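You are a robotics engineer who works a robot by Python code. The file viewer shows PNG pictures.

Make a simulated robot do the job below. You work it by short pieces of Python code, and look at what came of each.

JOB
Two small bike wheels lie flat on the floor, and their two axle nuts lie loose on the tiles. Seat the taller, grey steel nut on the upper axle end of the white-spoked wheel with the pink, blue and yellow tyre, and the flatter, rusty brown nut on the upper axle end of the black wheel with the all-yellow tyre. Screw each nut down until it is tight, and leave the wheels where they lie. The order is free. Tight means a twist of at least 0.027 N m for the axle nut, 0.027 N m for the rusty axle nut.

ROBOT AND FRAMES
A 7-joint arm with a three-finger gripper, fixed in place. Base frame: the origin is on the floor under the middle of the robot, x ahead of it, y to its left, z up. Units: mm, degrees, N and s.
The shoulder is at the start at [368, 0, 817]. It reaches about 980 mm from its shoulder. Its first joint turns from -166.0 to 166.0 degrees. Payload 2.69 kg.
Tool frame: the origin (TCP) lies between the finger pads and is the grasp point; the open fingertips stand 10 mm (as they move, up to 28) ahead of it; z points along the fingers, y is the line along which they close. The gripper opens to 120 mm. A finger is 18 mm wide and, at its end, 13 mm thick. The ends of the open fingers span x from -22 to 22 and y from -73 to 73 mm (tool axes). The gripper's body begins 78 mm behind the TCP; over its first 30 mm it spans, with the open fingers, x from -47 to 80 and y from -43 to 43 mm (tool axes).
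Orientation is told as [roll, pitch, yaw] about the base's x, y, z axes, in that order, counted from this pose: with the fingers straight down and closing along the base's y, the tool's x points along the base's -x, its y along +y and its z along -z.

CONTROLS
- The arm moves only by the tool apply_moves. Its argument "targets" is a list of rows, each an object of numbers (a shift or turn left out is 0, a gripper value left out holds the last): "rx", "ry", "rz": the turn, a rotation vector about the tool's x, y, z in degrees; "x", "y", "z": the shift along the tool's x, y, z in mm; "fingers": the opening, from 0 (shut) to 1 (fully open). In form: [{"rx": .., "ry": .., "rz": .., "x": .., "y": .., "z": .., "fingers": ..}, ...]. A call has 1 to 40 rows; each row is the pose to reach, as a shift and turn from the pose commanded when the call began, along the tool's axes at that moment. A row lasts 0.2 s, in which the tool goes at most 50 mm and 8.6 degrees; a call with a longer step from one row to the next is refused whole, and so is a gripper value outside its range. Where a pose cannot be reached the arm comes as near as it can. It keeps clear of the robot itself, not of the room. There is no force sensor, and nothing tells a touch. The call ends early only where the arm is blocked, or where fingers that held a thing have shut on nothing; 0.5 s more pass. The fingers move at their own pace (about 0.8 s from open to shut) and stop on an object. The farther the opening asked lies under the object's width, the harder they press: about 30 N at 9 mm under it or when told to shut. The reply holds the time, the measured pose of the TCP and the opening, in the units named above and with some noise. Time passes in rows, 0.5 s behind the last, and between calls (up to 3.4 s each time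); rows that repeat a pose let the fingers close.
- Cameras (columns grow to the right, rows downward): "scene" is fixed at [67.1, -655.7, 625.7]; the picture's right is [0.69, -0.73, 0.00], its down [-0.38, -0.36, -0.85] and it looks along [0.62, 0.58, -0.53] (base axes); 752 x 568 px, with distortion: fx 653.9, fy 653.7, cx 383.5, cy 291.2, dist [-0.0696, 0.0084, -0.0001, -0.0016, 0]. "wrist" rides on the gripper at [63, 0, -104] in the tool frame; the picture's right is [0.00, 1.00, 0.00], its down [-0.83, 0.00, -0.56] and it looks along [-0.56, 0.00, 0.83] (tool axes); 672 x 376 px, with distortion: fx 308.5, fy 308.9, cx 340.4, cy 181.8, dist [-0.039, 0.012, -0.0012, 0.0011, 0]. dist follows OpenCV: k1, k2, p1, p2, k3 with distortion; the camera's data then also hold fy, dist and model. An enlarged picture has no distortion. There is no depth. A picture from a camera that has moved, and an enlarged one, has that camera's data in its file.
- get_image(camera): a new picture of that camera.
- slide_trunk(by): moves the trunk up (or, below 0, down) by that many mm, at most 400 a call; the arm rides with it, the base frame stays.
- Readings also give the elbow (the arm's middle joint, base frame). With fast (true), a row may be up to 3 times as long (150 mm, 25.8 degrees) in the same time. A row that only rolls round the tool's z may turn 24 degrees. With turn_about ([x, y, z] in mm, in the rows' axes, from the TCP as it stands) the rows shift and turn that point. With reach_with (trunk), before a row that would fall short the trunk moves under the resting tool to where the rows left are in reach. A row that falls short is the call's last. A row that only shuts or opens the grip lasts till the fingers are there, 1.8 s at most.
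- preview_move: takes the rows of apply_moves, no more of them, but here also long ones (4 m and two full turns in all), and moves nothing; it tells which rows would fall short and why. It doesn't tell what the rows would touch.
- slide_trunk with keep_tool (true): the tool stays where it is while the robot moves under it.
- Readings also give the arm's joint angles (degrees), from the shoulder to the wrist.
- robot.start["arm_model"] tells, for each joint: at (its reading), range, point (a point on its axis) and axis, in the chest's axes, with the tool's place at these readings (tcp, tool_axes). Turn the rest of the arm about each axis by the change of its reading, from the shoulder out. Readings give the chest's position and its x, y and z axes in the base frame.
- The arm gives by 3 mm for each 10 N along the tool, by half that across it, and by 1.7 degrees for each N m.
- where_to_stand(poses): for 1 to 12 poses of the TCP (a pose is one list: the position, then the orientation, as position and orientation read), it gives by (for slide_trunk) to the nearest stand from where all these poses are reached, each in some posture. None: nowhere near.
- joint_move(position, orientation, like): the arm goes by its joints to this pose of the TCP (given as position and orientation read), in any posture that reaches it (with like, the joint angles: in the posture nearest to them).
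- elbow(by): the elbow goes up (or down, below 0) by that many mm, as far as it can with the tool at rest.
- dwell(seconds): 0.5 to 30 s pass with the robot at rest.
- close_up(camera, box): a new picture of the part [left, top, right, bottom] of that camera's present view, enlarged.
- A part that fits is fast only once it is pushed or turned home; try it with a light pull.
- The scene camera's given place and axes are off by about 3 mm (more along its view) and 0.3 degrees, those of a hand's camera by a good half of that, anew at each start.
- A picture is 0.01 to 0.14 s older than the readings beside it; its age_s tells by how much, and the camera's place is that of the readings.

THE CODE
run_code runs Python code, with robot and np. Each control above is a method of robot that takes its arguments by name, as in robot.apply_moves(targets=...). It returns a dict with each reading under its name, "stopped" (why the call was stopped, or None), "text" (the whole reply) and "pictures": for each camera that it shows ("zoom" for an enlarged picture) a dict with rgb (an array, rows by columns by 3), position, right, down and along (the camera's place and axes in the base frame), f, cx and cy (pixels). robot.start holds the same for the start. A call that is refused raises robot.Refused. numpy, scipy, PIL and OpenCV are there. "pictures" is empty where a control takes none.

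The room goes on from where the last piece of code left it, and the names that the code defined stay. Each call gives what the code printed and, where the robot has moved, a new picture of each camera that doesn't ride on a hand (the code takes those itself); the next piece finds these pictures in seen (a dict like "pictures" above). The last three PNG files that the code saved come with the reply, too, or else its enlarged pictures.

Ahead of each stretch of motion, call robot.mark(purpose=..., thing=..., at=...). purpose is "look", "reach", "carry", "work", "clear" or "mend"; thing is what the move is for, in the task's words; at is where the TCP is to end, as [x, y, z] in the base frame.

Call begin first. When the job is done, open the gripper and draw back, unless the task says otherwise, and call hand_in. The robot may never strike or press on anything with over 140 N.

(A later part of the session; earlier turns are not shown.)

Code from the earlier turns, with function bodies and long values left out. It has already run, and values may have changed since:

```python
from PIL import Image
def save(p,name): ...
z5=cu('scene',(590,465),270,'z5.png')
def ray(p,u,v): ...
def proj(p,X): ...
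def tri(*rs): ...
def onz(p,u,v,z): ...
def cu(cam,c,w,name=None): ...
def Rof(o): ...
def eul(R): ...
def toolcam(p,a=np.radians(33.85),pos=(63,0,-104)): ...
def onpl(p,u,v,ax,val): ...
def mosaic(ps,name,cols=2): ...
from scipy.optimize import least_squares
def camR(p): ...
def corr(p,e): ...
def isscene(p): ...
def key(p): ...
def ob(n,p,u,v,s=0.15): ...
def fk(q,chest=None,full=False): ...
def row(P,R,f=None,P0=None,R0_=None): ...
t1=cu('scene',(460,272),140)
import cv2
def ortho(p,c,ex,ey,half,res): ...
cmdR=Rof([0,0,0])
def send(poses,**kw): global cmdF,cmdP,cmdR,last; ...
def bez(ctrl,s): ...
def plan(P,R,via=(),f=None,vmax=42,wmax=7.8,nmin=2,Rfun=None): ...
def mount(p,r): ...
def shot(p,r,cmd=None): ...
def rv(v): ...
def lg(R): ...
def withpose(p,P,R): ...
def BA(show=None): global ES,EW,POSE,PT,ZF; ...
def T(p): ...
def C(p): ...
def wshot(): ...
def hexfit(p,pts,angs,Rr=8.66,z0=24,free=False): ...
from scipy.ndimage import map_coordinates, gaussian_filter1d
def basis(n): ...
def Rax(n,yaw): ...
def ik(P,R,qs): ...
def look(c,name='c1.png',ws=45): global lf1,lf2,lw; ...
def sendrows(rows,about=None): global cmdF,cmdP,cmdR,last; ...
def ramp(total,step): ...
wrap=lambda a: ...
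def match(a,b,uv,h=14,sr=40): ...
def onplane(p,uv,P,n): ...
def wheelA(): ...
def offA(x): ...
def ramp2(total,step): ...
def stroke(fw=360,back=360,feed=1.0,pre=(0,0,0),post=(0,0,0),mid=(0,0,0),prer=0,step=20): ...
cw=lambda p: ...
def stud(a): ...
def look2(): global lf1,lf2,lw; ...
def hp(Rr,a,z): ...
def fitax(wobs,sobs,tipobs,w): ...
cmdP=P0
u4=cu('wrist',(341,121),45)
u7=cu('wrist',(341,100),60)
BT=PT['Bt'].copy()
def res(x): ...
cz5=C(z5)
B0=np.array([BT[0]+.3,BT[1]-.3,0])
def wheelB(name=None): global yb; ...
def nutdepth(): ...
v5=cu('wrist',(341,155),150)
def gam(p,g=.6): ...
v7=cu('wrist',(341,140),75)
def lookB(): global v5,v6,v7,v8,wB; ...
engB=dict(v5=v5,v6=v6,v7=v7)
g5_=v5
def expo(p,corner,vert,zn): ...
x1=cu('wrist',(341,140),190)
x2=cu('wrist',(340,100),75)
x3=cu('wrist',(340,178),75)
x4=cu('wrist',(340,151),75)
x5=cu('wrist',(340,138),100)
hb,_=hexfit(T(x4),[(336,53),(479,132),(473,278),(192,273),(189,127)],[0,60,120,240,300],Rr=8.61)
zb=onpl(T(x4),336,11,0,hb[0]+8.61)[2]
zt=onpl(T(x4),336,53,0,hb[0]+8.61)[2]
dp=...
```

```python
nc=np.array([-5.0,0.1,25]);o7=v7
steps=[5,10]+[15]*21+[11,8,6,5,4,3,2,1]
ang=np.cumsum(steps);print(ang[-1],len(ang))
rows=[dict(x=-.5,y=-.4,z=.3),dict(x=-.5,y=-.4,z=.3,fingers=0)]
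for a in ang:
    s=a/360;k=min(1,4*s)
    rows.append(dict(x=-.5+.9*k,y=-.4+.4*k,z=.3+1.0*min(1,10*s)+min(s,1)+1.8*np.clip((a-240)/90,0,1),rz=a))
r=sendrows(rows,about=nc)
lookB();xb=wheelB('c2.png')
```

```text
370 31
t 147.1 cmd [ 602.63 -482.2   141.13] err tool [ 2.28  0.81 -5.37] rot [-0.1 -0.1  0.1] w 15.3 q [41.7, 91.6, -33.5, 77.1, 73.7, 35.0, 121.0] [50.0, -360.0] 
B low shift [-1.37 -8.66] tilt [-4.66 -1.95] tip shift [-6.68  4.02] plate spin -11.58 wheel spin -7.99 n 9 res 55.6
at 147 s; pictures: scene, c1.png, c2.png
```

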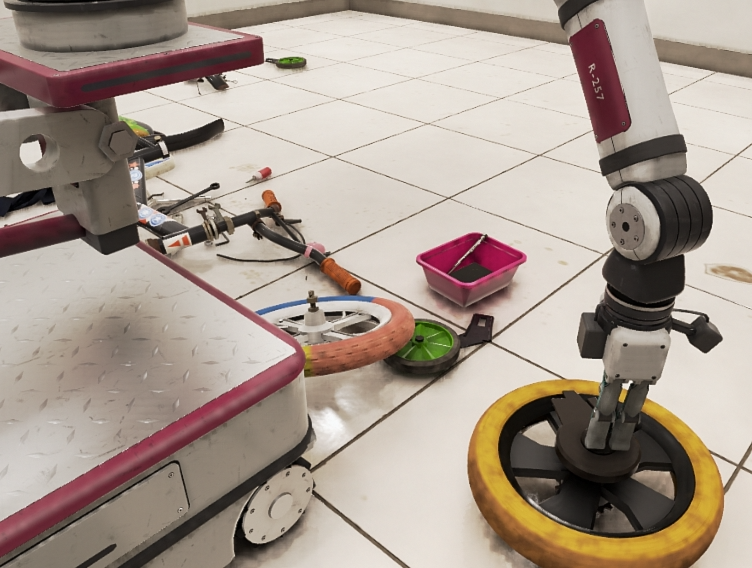

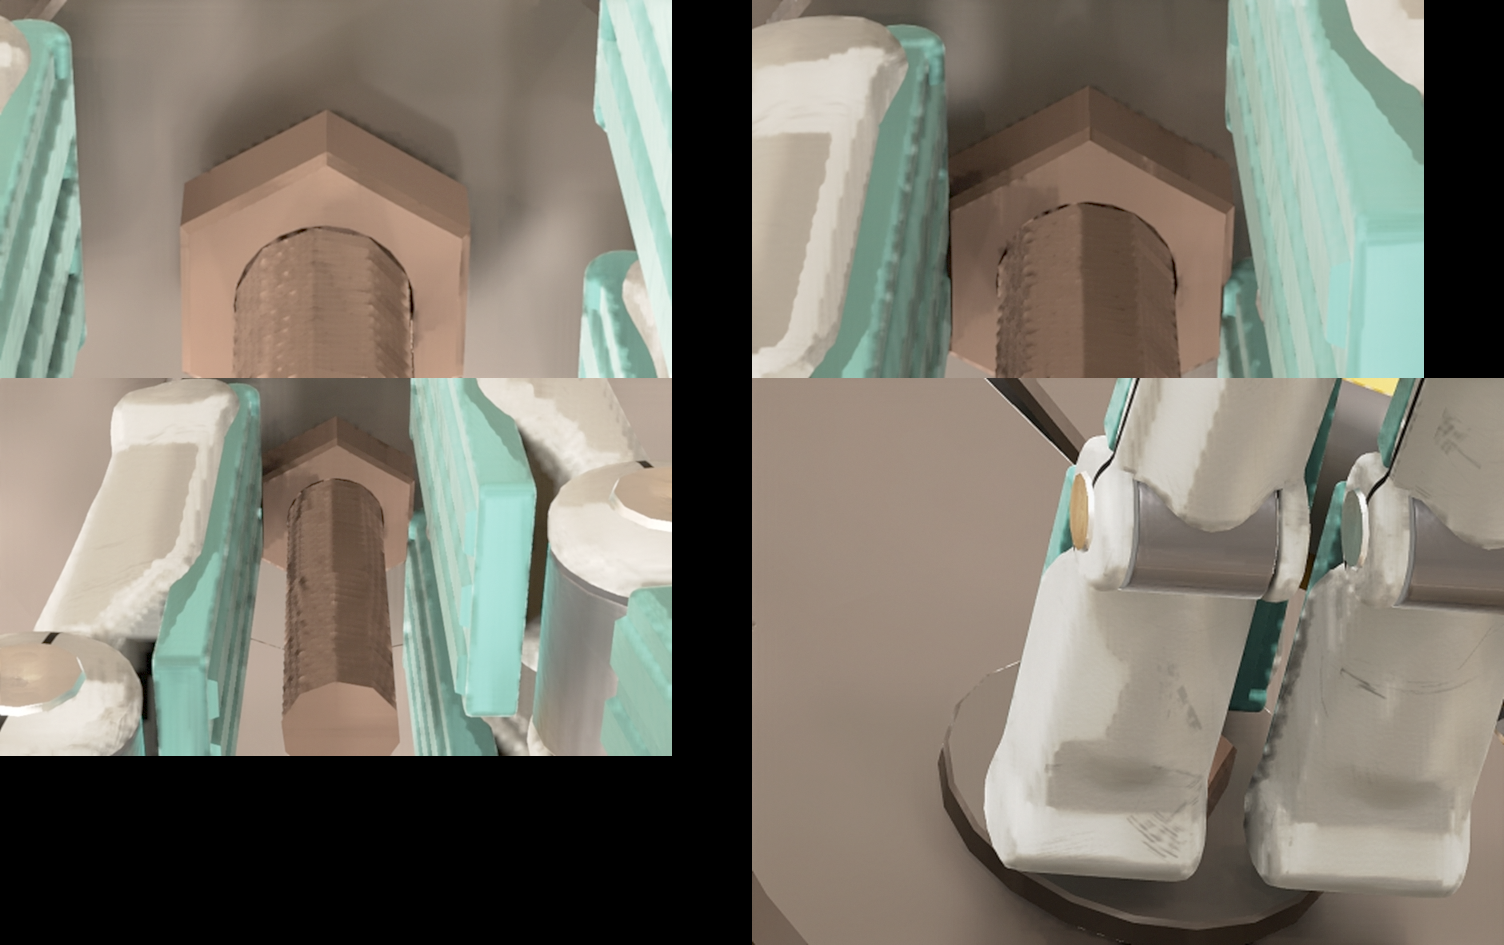

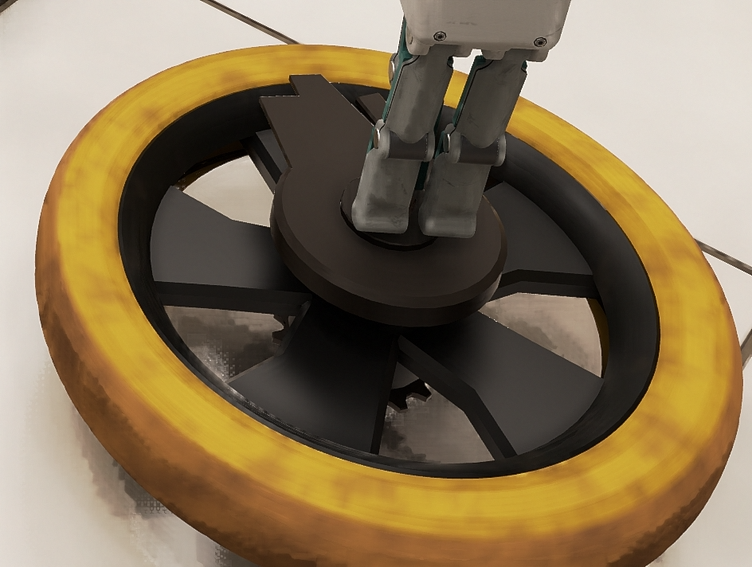

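```python
yb0=yb;yb=cu('scene',(590,465),270);print('moved since',[np.round(match(yb0,yb,uv)[0]-uv,1).tolist() for uv in [(260,98),(171,186),(152,283),(602,380)]])
def spinB(p,name=None):
    out=[]
    for z,r0,r1 in [(113,48,85),(76,58,92)]:
        a=ortho(cz5,[BT[0],BT[1],z],[1,0,0],[0,1,0],160,2);b=ortho(C(p),[BT[0],BT[1],z],[1,0,0],[0,1,0],160,2)
        yy,xx=np.mgrid[:640,:640];X=(xx-319.5)/2;Y=-(yy-319.5)/2;rr=np.hypot(X,Y);an=np.degrees(np.arctan2(Y,X))%360
        mk=(rr>r0)&(rr<r1)&(((an>42)&(an<75)) if z>100 else ((an>95)&(an<300)))
        ga,gb=[cv2.GaussianBlur(np.sqrt(i.astype(np.float32)),(0,0),1) for i in (a,b)];sc=[]
        for t in np.arange(-25,5,.25):
            w=cv2.warpAffine(gb,cv2.getRotationMatrix2D((319.5,319.5),-t,1),(640,640));sc.append((np.corrcoef(ga[mk].ravel(),w[mk].ravel())[0,1],t))
        out.append(max(sc))
    print('plate, wheel spin',out)
spinB(yb)
pairs=[((233,110),(260,98),113),((257,85),(290,76),113),((286,80),(321,75),113),((161,205),(171,186),75),((150,305),(152,283),75),((261,405),(232,381),75),((405,340),(398,337),75),((607,352),(602,380),75),((540,445),(514,450),75)]
def res(x): return np.concatenate([proj(cz5,(onz(cz5,*a,z)-B0)@rv([0,0,x[4] if z>100 else x[5]]).T@rv([x[2],x[3],0]).T+B0+[x[0],x[1],0])[0]-b for a,b,z in pairs]+[x[:2]*.5])
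s=least_squares(res,np.zeros(6),loss='soft_l1');print(s.x,np.abs(s.fun).max())
hb,_=hexfit(T(v7),[(338,128),(482,207),(475,351),(197,346),(194,202)],[0,60,120,240,300],Rr=8.61);print(hb,_)
print('stud top',onpl(T(v5),341,305,2,hb[2]-34.5)-[4.73,0,0])
Image.fromarray((z5['rgb']//2+yb['rgb']//2)).save('c1.png')
```

```text
moved since [[-0.0, -0.0], [0.0, 0.0], [0.0, -0.0], [-0.0, -0.0]]
plate, wheel spin [(np.float64(0.8633835277605367), np.float64(-11.5)), (np.float64(0.8527078967263403), np.float64(-7.25))]
[ -0.33  -0.18  -0.36   1.06 -11.25  -7.97] 8.963212138326952
[-5.14  0.22 26.01  0.8 ] 1.3553989973167404
stud top [-5.93  0.5  -8.49]
at 147 s; pictures: c1.png
```

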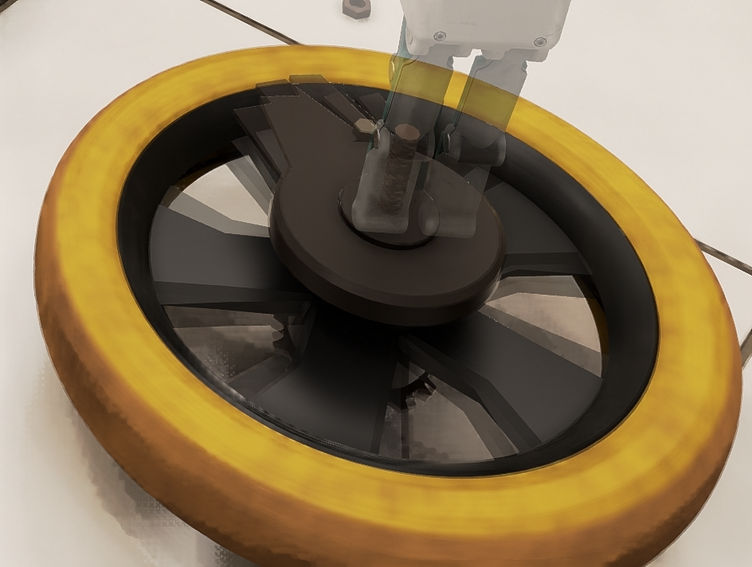

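```python
def edgepts():
    out=[]
    im=z5['rgb'].astype(np.float32)
    for R,z,sr,angs in [(None,92,(100,122),range(0,360,4)),(None,72,(140,185),range(0,360,4)),(None,113.4,(40,47),range(100,290,6))]:
        for a in angs:
            u=np.array([np.cos(np.radians(a)),np.sin(np.radians(a)),0]);rr=np.arange(sr[0],sr[1],.2)
            X=np.array([BT[0],BT[1],z])+rr[:,None]*u;uv=proj(cz5,X)
            pr=np.stack([map_coordinates(im[...,c],[uv[:,1],uv[:,0]],order=1,mode='nearest') for c in range(3)],1)
            g=np.linalg.norm(gaussian_filter1d(pr,2,axis=0,order=1),axis=1);i=g.argmax()
            if 12<uv[i,0]<740 and 12<uv[i,1]<555 and 3<i<len(rr)-4:
                t=proj(cz5,X[i]+[-u[1],u[0],0])[0]-uv[i];n=np.array([t[1],-t[0]])/np.linalg.norm(t);out.append((X[i],uv[i],n))
    return out
EP=edgepts()
def tiltB():
    p=cu('scene',(590,465),270);A=np.sqrt(z5['rgb'].astype(np.float32));Bm=np.sqrt(p['rgb'].astype(np.float32));D=[];k=np.arange(-4,4.1,.5)
    for X,uv,n in EP:
        def pr(im,s): q=uv+(k+s)[:,None]*n;v=np.stack([map_coordinates(im[...,c],[q[:,1],q[:,0]],order=1) for c in range(3)],1);v=v-v.mean(0);return v/np.linalg.norm(v)
        a=pr(A,0);ss=np.arange(-8,8.01,.1);sc=np.array([(a*pr(Bm,s)).sum() for s in ss])
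        if sc.max()>.985: D.append((X,uv,n,ss[sc.argmax()]))
    X=np.array([d[0] for d in D]);U=np.array([d[1] for d in D]);N=np.array([d[2] for d in D]);S=np.array([d[3] for d in D])
    s=least_squares(lambda x:((proj(cz5,(X-B0)@rv([x[2],x[3],0]).T+B0+[x[0],x[1],0])-U)*N).sum(1)-S,np.zeros(4),loss='soft_l1',f_scale=.3);x=s.x
    lean=(rv([x[2],x[3],0])@[0,0,120])[:2]
    print('n',len(D),'low shift',x[:2],'tilt',x[2:],'lean at nut',lean,'med res',round(np.median(np.abs(s.fun)),2));spinB(p);return lean
lean=tiltB()
```

```text
n 131 low shift [0.46 0.05] tilt [ 0.46 -0.08] lean at nut [-0.16 -0.97] med res 0.13
plate, wheel spin [(np.float64(0.8629032364639532), np.float64(-11.5)), (np.float64(0.852918347717224), np.float64(-7.25))]
at 147 s; pictures: 379_zoom.png
```

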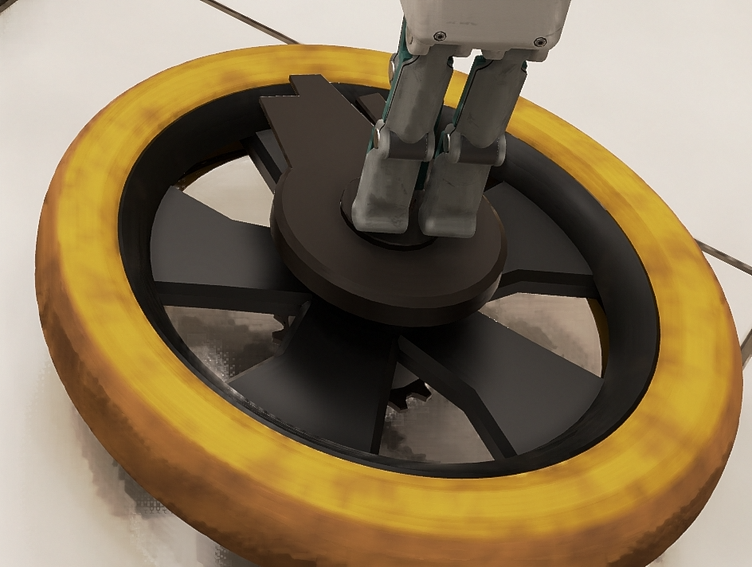

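```python
d=cmdR.T@np.r_[-lean*1.05,0]
r=sendrows([dict(x=d[0],y=d[1],z=.3)],about=nc)
lean=tiltB();o7=v7;lookB()
```

```text
t 147.5 cmd [ 602.8  -481.19  140.83] err tool [ 2.76  1.52 -5.57] rot [-0.1 -0.1  0.1] w 15.3 q [41.7, 91.6, -33.5, 77.1, 73.7, 35.0, 121.0] [50.0, -360.0] 
n 134 low shift [0.45 0.04] tilt [ 0.44 -0.13] lean at nut [-0.28 -0.93] med res 0.14
plate, wheel spin [(np.float64(0.8581579406893728), np.float64(-11.75)), (np.float64(0.8455944364615965), np.float64(-7.75))]
at 148 s; pictures: scene, c1.png
```

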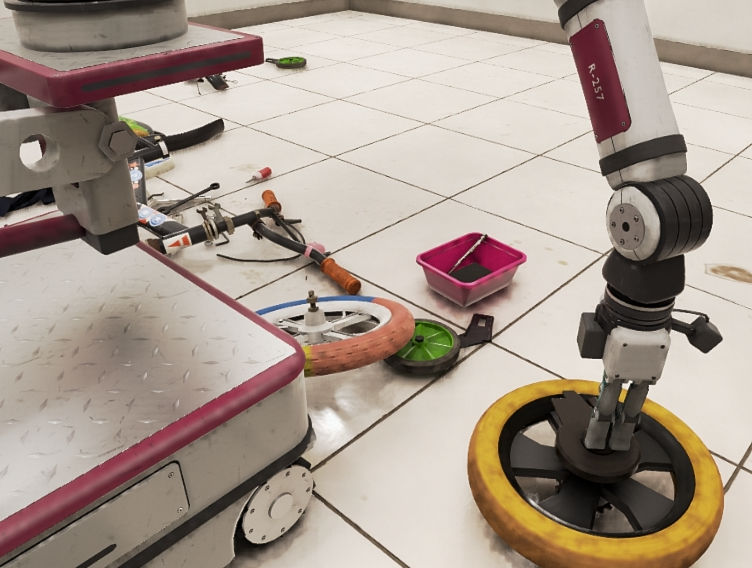

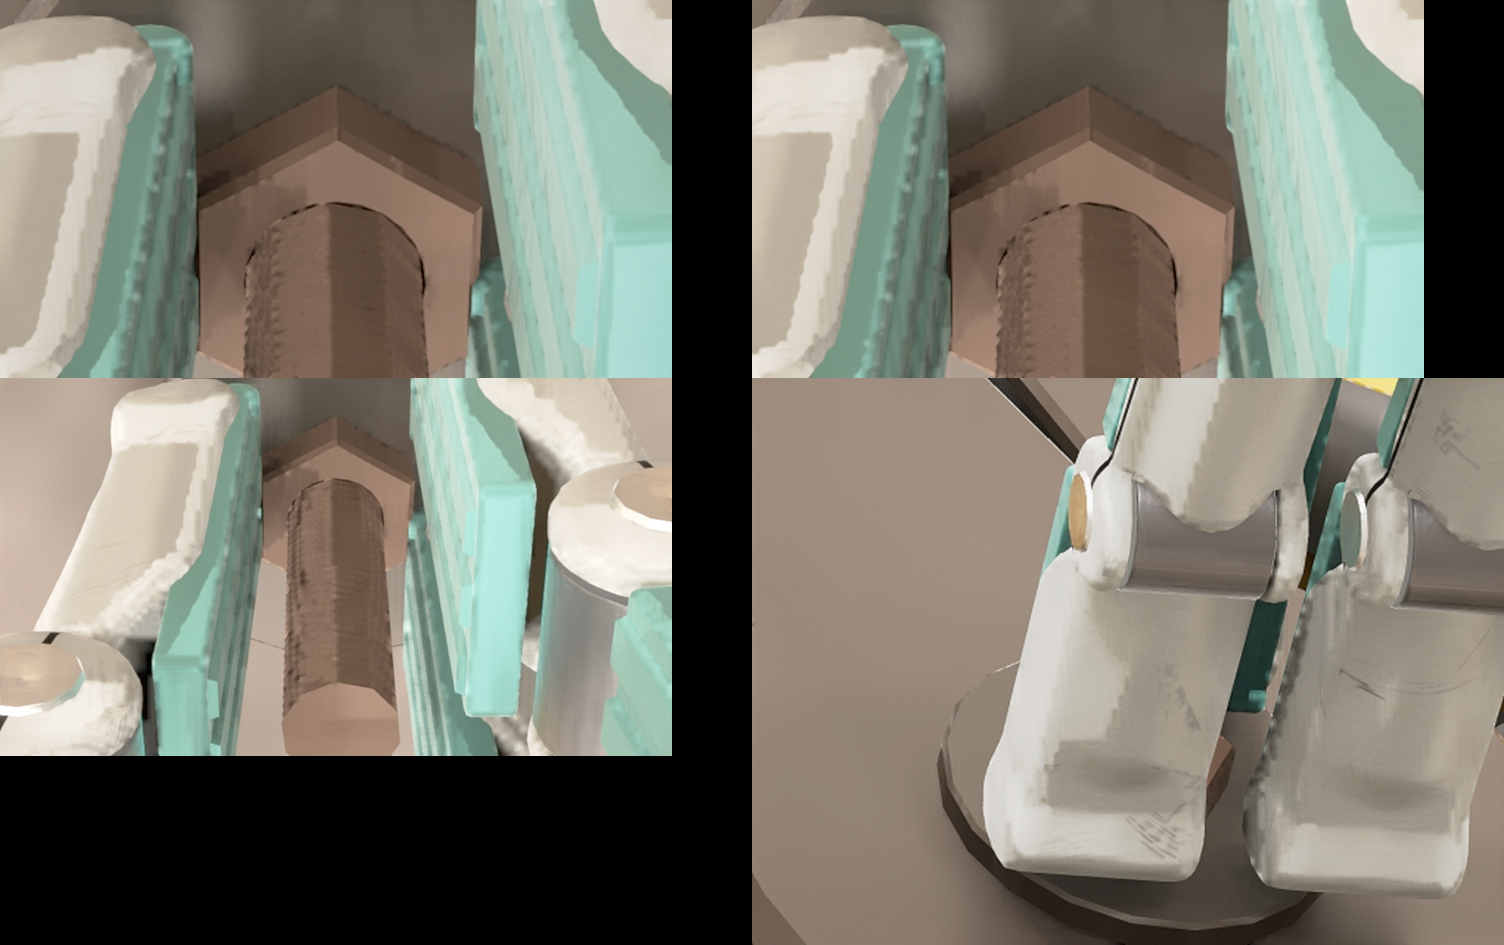

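```python
r=sendrows([dict(rz=2.5,z=.3),dict(rz=4.5,z=.3)],about=nc)
lean=tiltB();o7=v7;lookB()
```

```text
t 148.2 cmd [ 602.49 -481.42  140.53] err tool [ 2.76  0.49 -5.87] rot [-0.4 -0.1 -0.2] w 15.3 q [41.2, 91.8, -34.0, 77.1, 74.1, 35.2, 125.4] [50.0, -360.0] 
n 134 low shift [ 0.71 -0.03] tilt [ 0.21 -0.11] lean at nut [-0.23 -0.44] med res 0.13
plate, wheel spin [(np.float64(0.7155922654276595), np.float64(-15.75)), (np.float64(0.769173277773365), np.float64(-11.0))]
at 148 s; pictures: scene, c1.png
```

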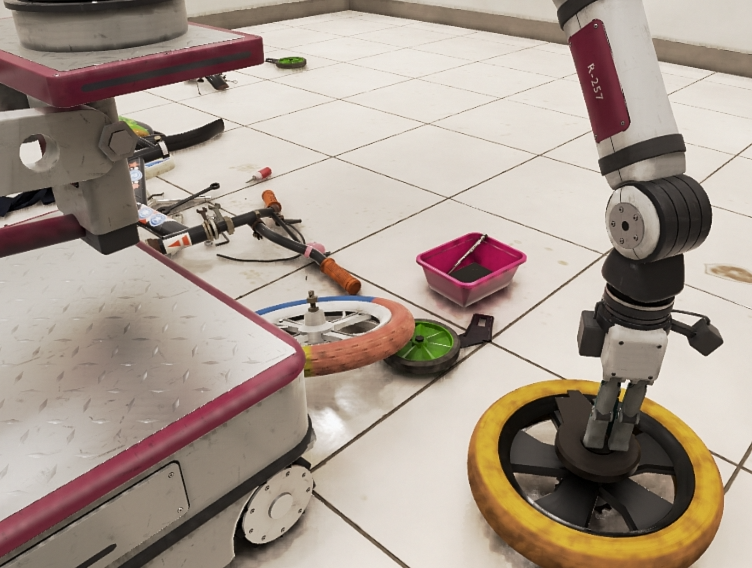

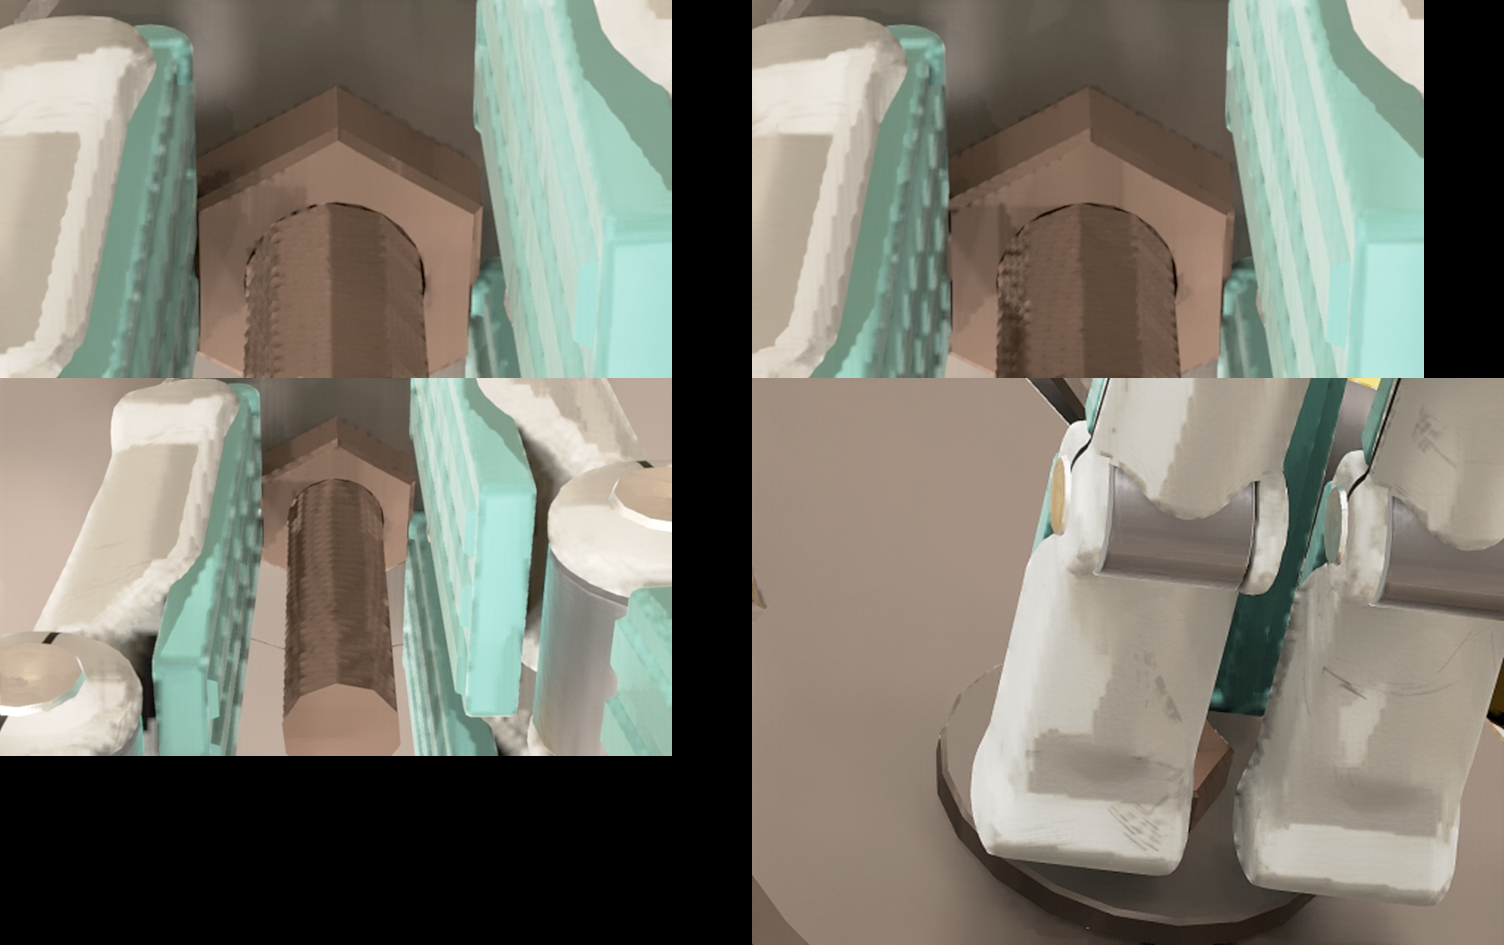

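```python
robot.mark(purpose='clear',thing='rusty brown axle nut',at=[float(v) for v in cmdP+[0,0,150]])
r=sendrows([dict(x=.7,y=-.3,z=-2.5),dict(x=.8,y=-.4,z=-5.0)],about=nc)
lean=tiltB()
if np.linalg.norm(lean)<1.2:
    r=sendrows([dict(fingers=12/120),dict(fingers=30/120)])
    lean=tiltB()
o7=v7;lookB()
```

```text
t 149.1 cmd [ 603.26 -481.87  145.53] err tool [2.74 0.09 0.23] rot [-0.1 -0.1 -0. ] w 15.3 q [41.5, 91.6, -33.8, 77.3, 74.2, 35.2, 125.1] [50.0, -360.0] 
n 138 low shift [ 0.72 -0.01] tilt [ 0.04 -0.14] lean at nut [-0.3  -0.08] med res 0.11
plate, wheel spin [(np.float64(0.6919374718503916), np.float64(-16.0)), (np.float64(0.7600114720041375), np.float64(-11.5))]
t 149.8 cmd [ 603.26 -481.87  145.53] err tool [ 0.94  0.81 -1.57] rot [-0.2 -0.2 -0.1] w 29.6 q [41.3, 91.5, -33.9, 77.3, 74.0, 35.3, 125.4] [50.0, -360.0] 
n 137 low shift [ 0.75 -0.02] tilt [0.05 0.02] lean at nut [ 0.04 -0.1 ] med res 0.12
plate, wheel spin [(np.float64(0.7488070941660511), np.float64(-16.0)), (np.float64(0.7518068486827022), np.float64(-11.5))]
at 150 s; pictures: scene, c1.png
```

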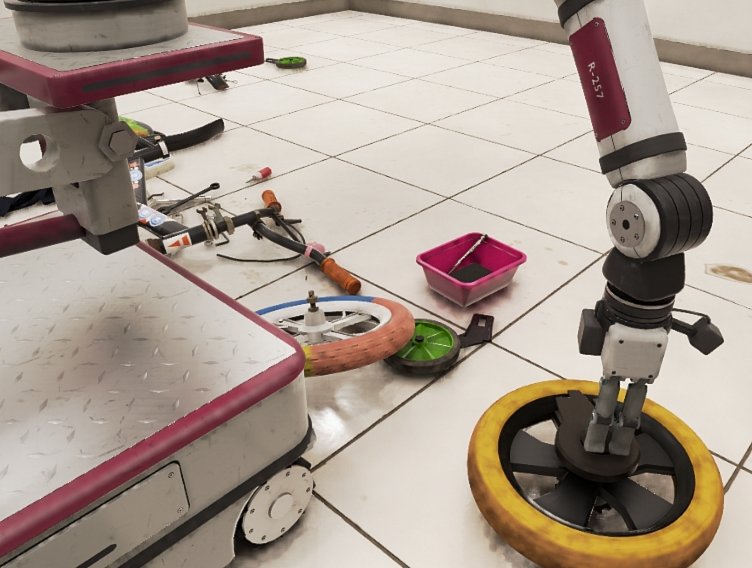

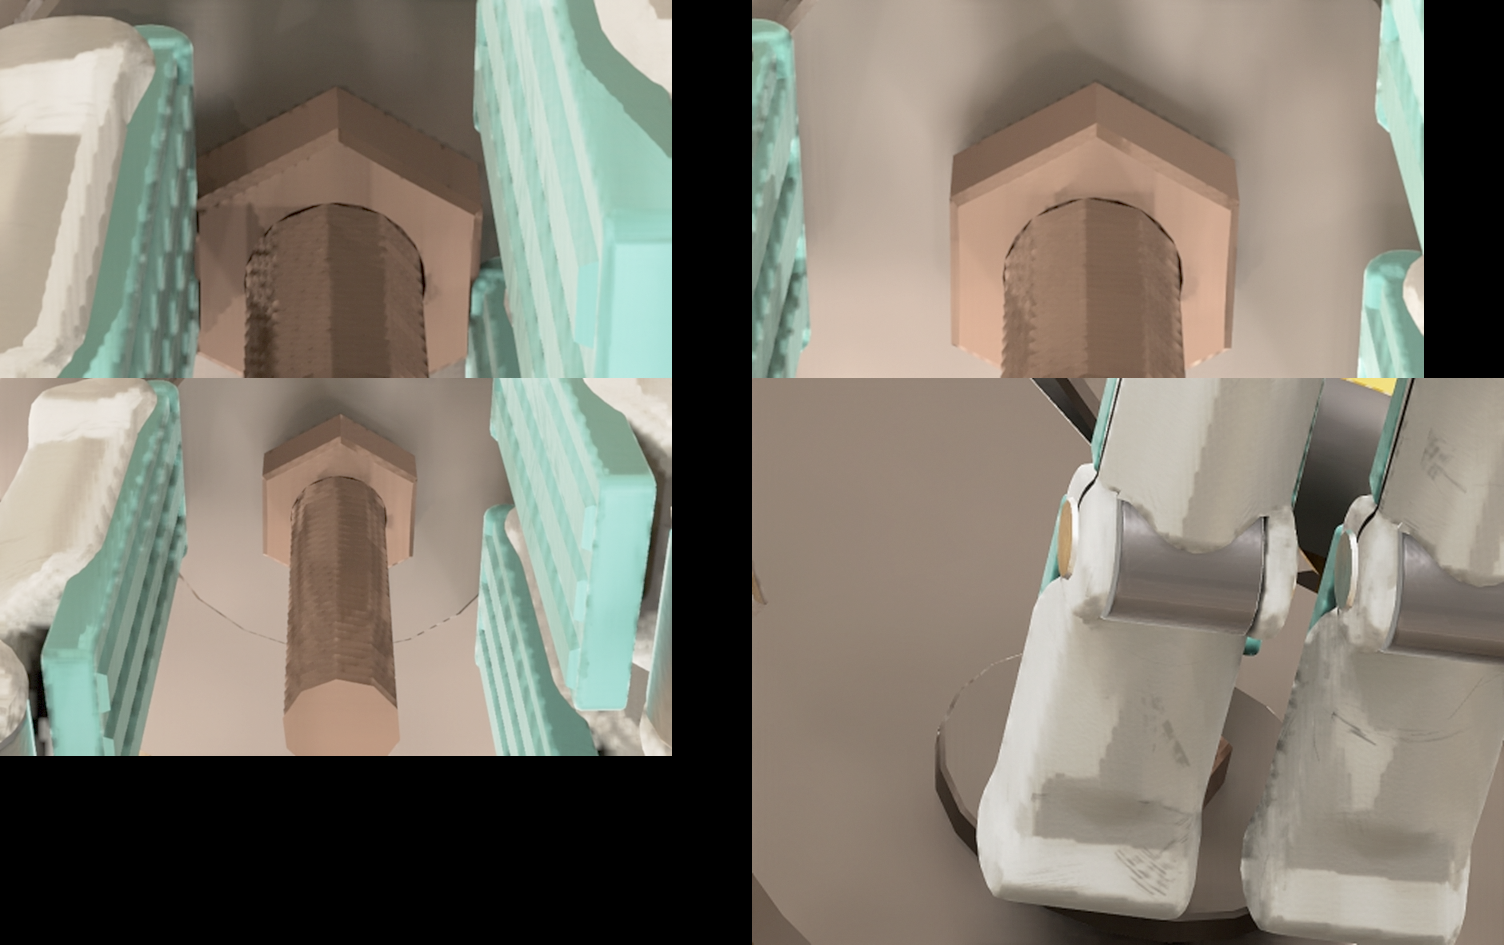

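```python
r=sendrows([dict(z=-10),dict(z=-35),dict(z=-70,fingers=1),dict(z=-108),dict(z=-138),dict(z=-152)])
e_=[cu('scene',(600,428),60),cu('scene',(313,303),50),cu('scene',(590,465),270),cu('scene',(400,315),300)]
mosaic([gam(e_[0],.8)]+e_[1:],'c1.png');lean=tiltB();x=wheelA()
t1b=cu('scene',(460,272),140);print('tub',match(t1,t1b,(510,88)),match(t1,t1b,(397,468)),match(t1,t1b,(150,220)))
```

```text
t 151.5 cmd [ 603.26 -481.87  297.53] err tool [ 0.64  2.17 -0.07] rot [-0.2  0.1  0.1] w 120.1 q [36.0, 73.5, -40.3, 93.9, 69.7, 41.2, 123.4] [50.0, -360.0] 
n 161 low shift [ 0.76 -0.  ] tilt [-0.  0.] lean at nut [0.01 0.  ] med res 0.12
plate, wheel spin [(np.float64(0.8433254809811657), np.float64(-16.0)), (np.float64(0.7557543797502041), np.float64(-11.5))]
wheel shift [-4.33  5.37 -0.04] spin(ccw) -3.3 axis [0.148, 0.283, 0.947] tip [-3.25  4.83 -0.04] res 2.6 minscore 0.84
tub (array([509.98,  88.  ], dtype=float32), 0.9991641640663147) (array([397.  , 468.04], dtype=float32), 0.9889927506446838) (array([149.95, 219.99], dtype=float32), 0.9988488554954529)
at 151 s; pictures: scene, c1.png
```

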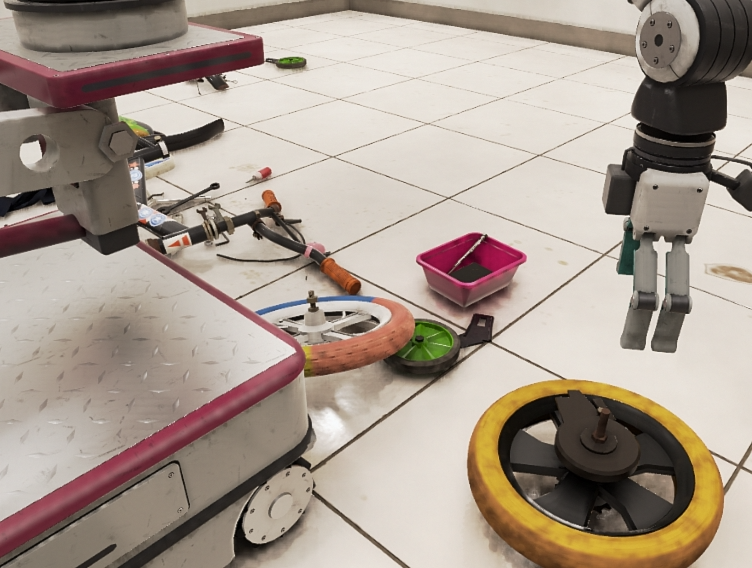

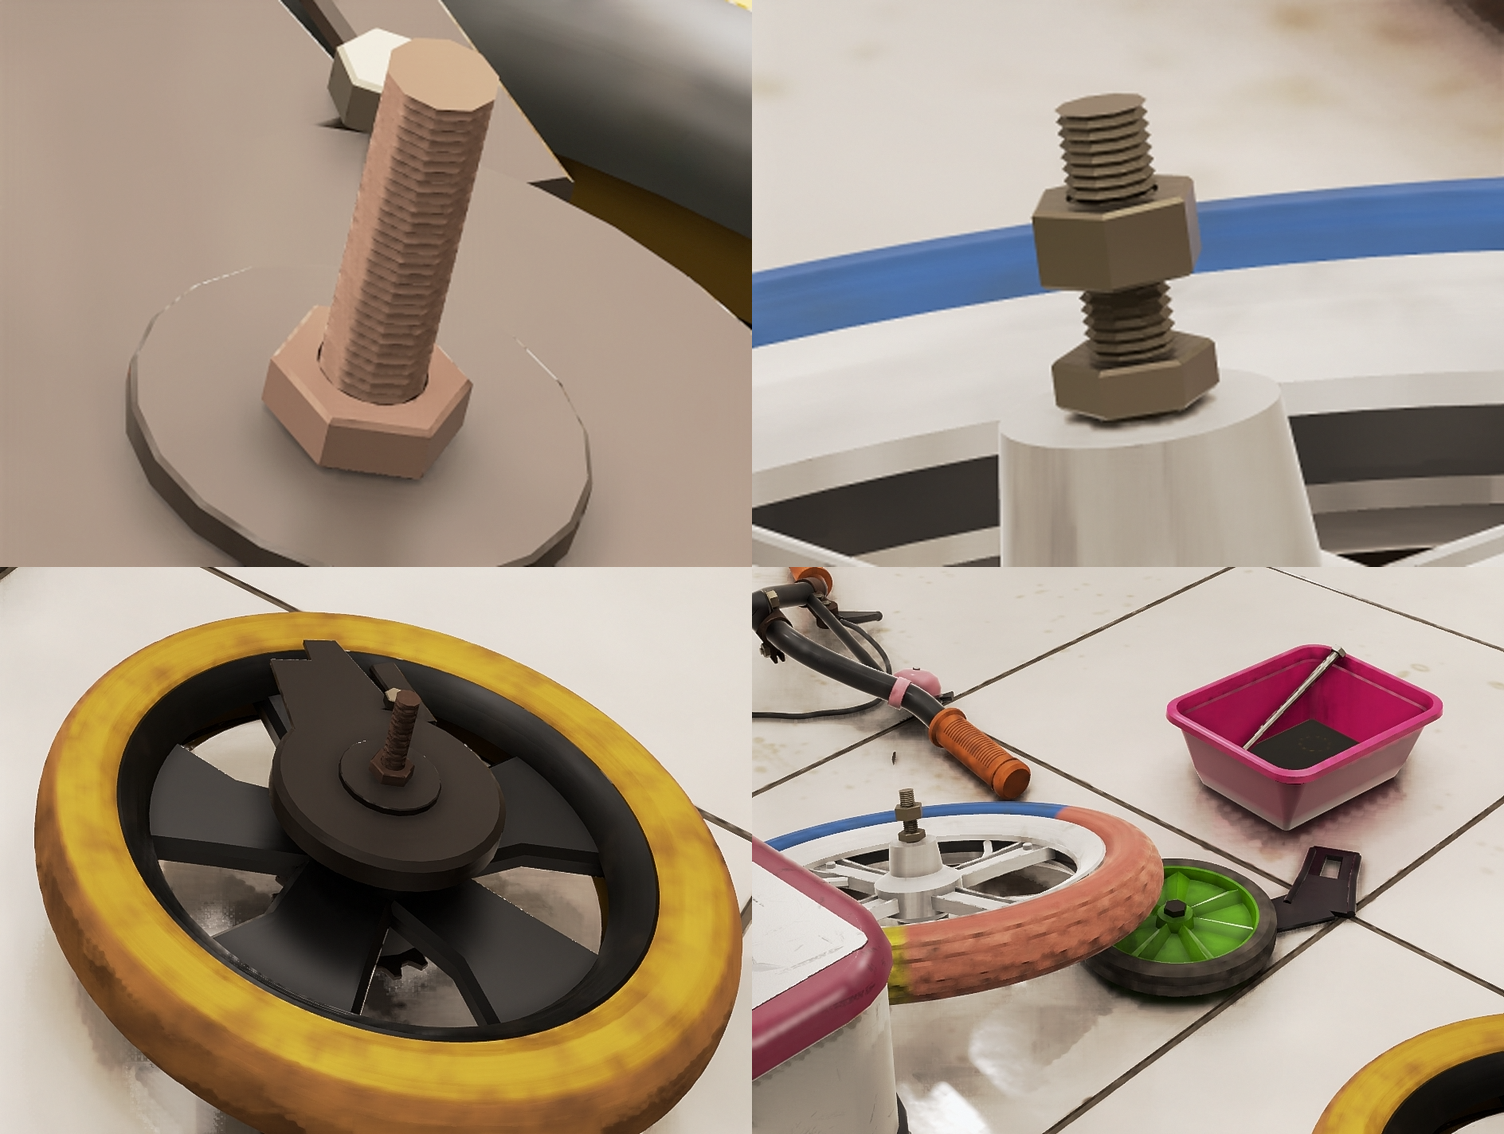

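Request:
hand_in()

```text
Handed in.
```

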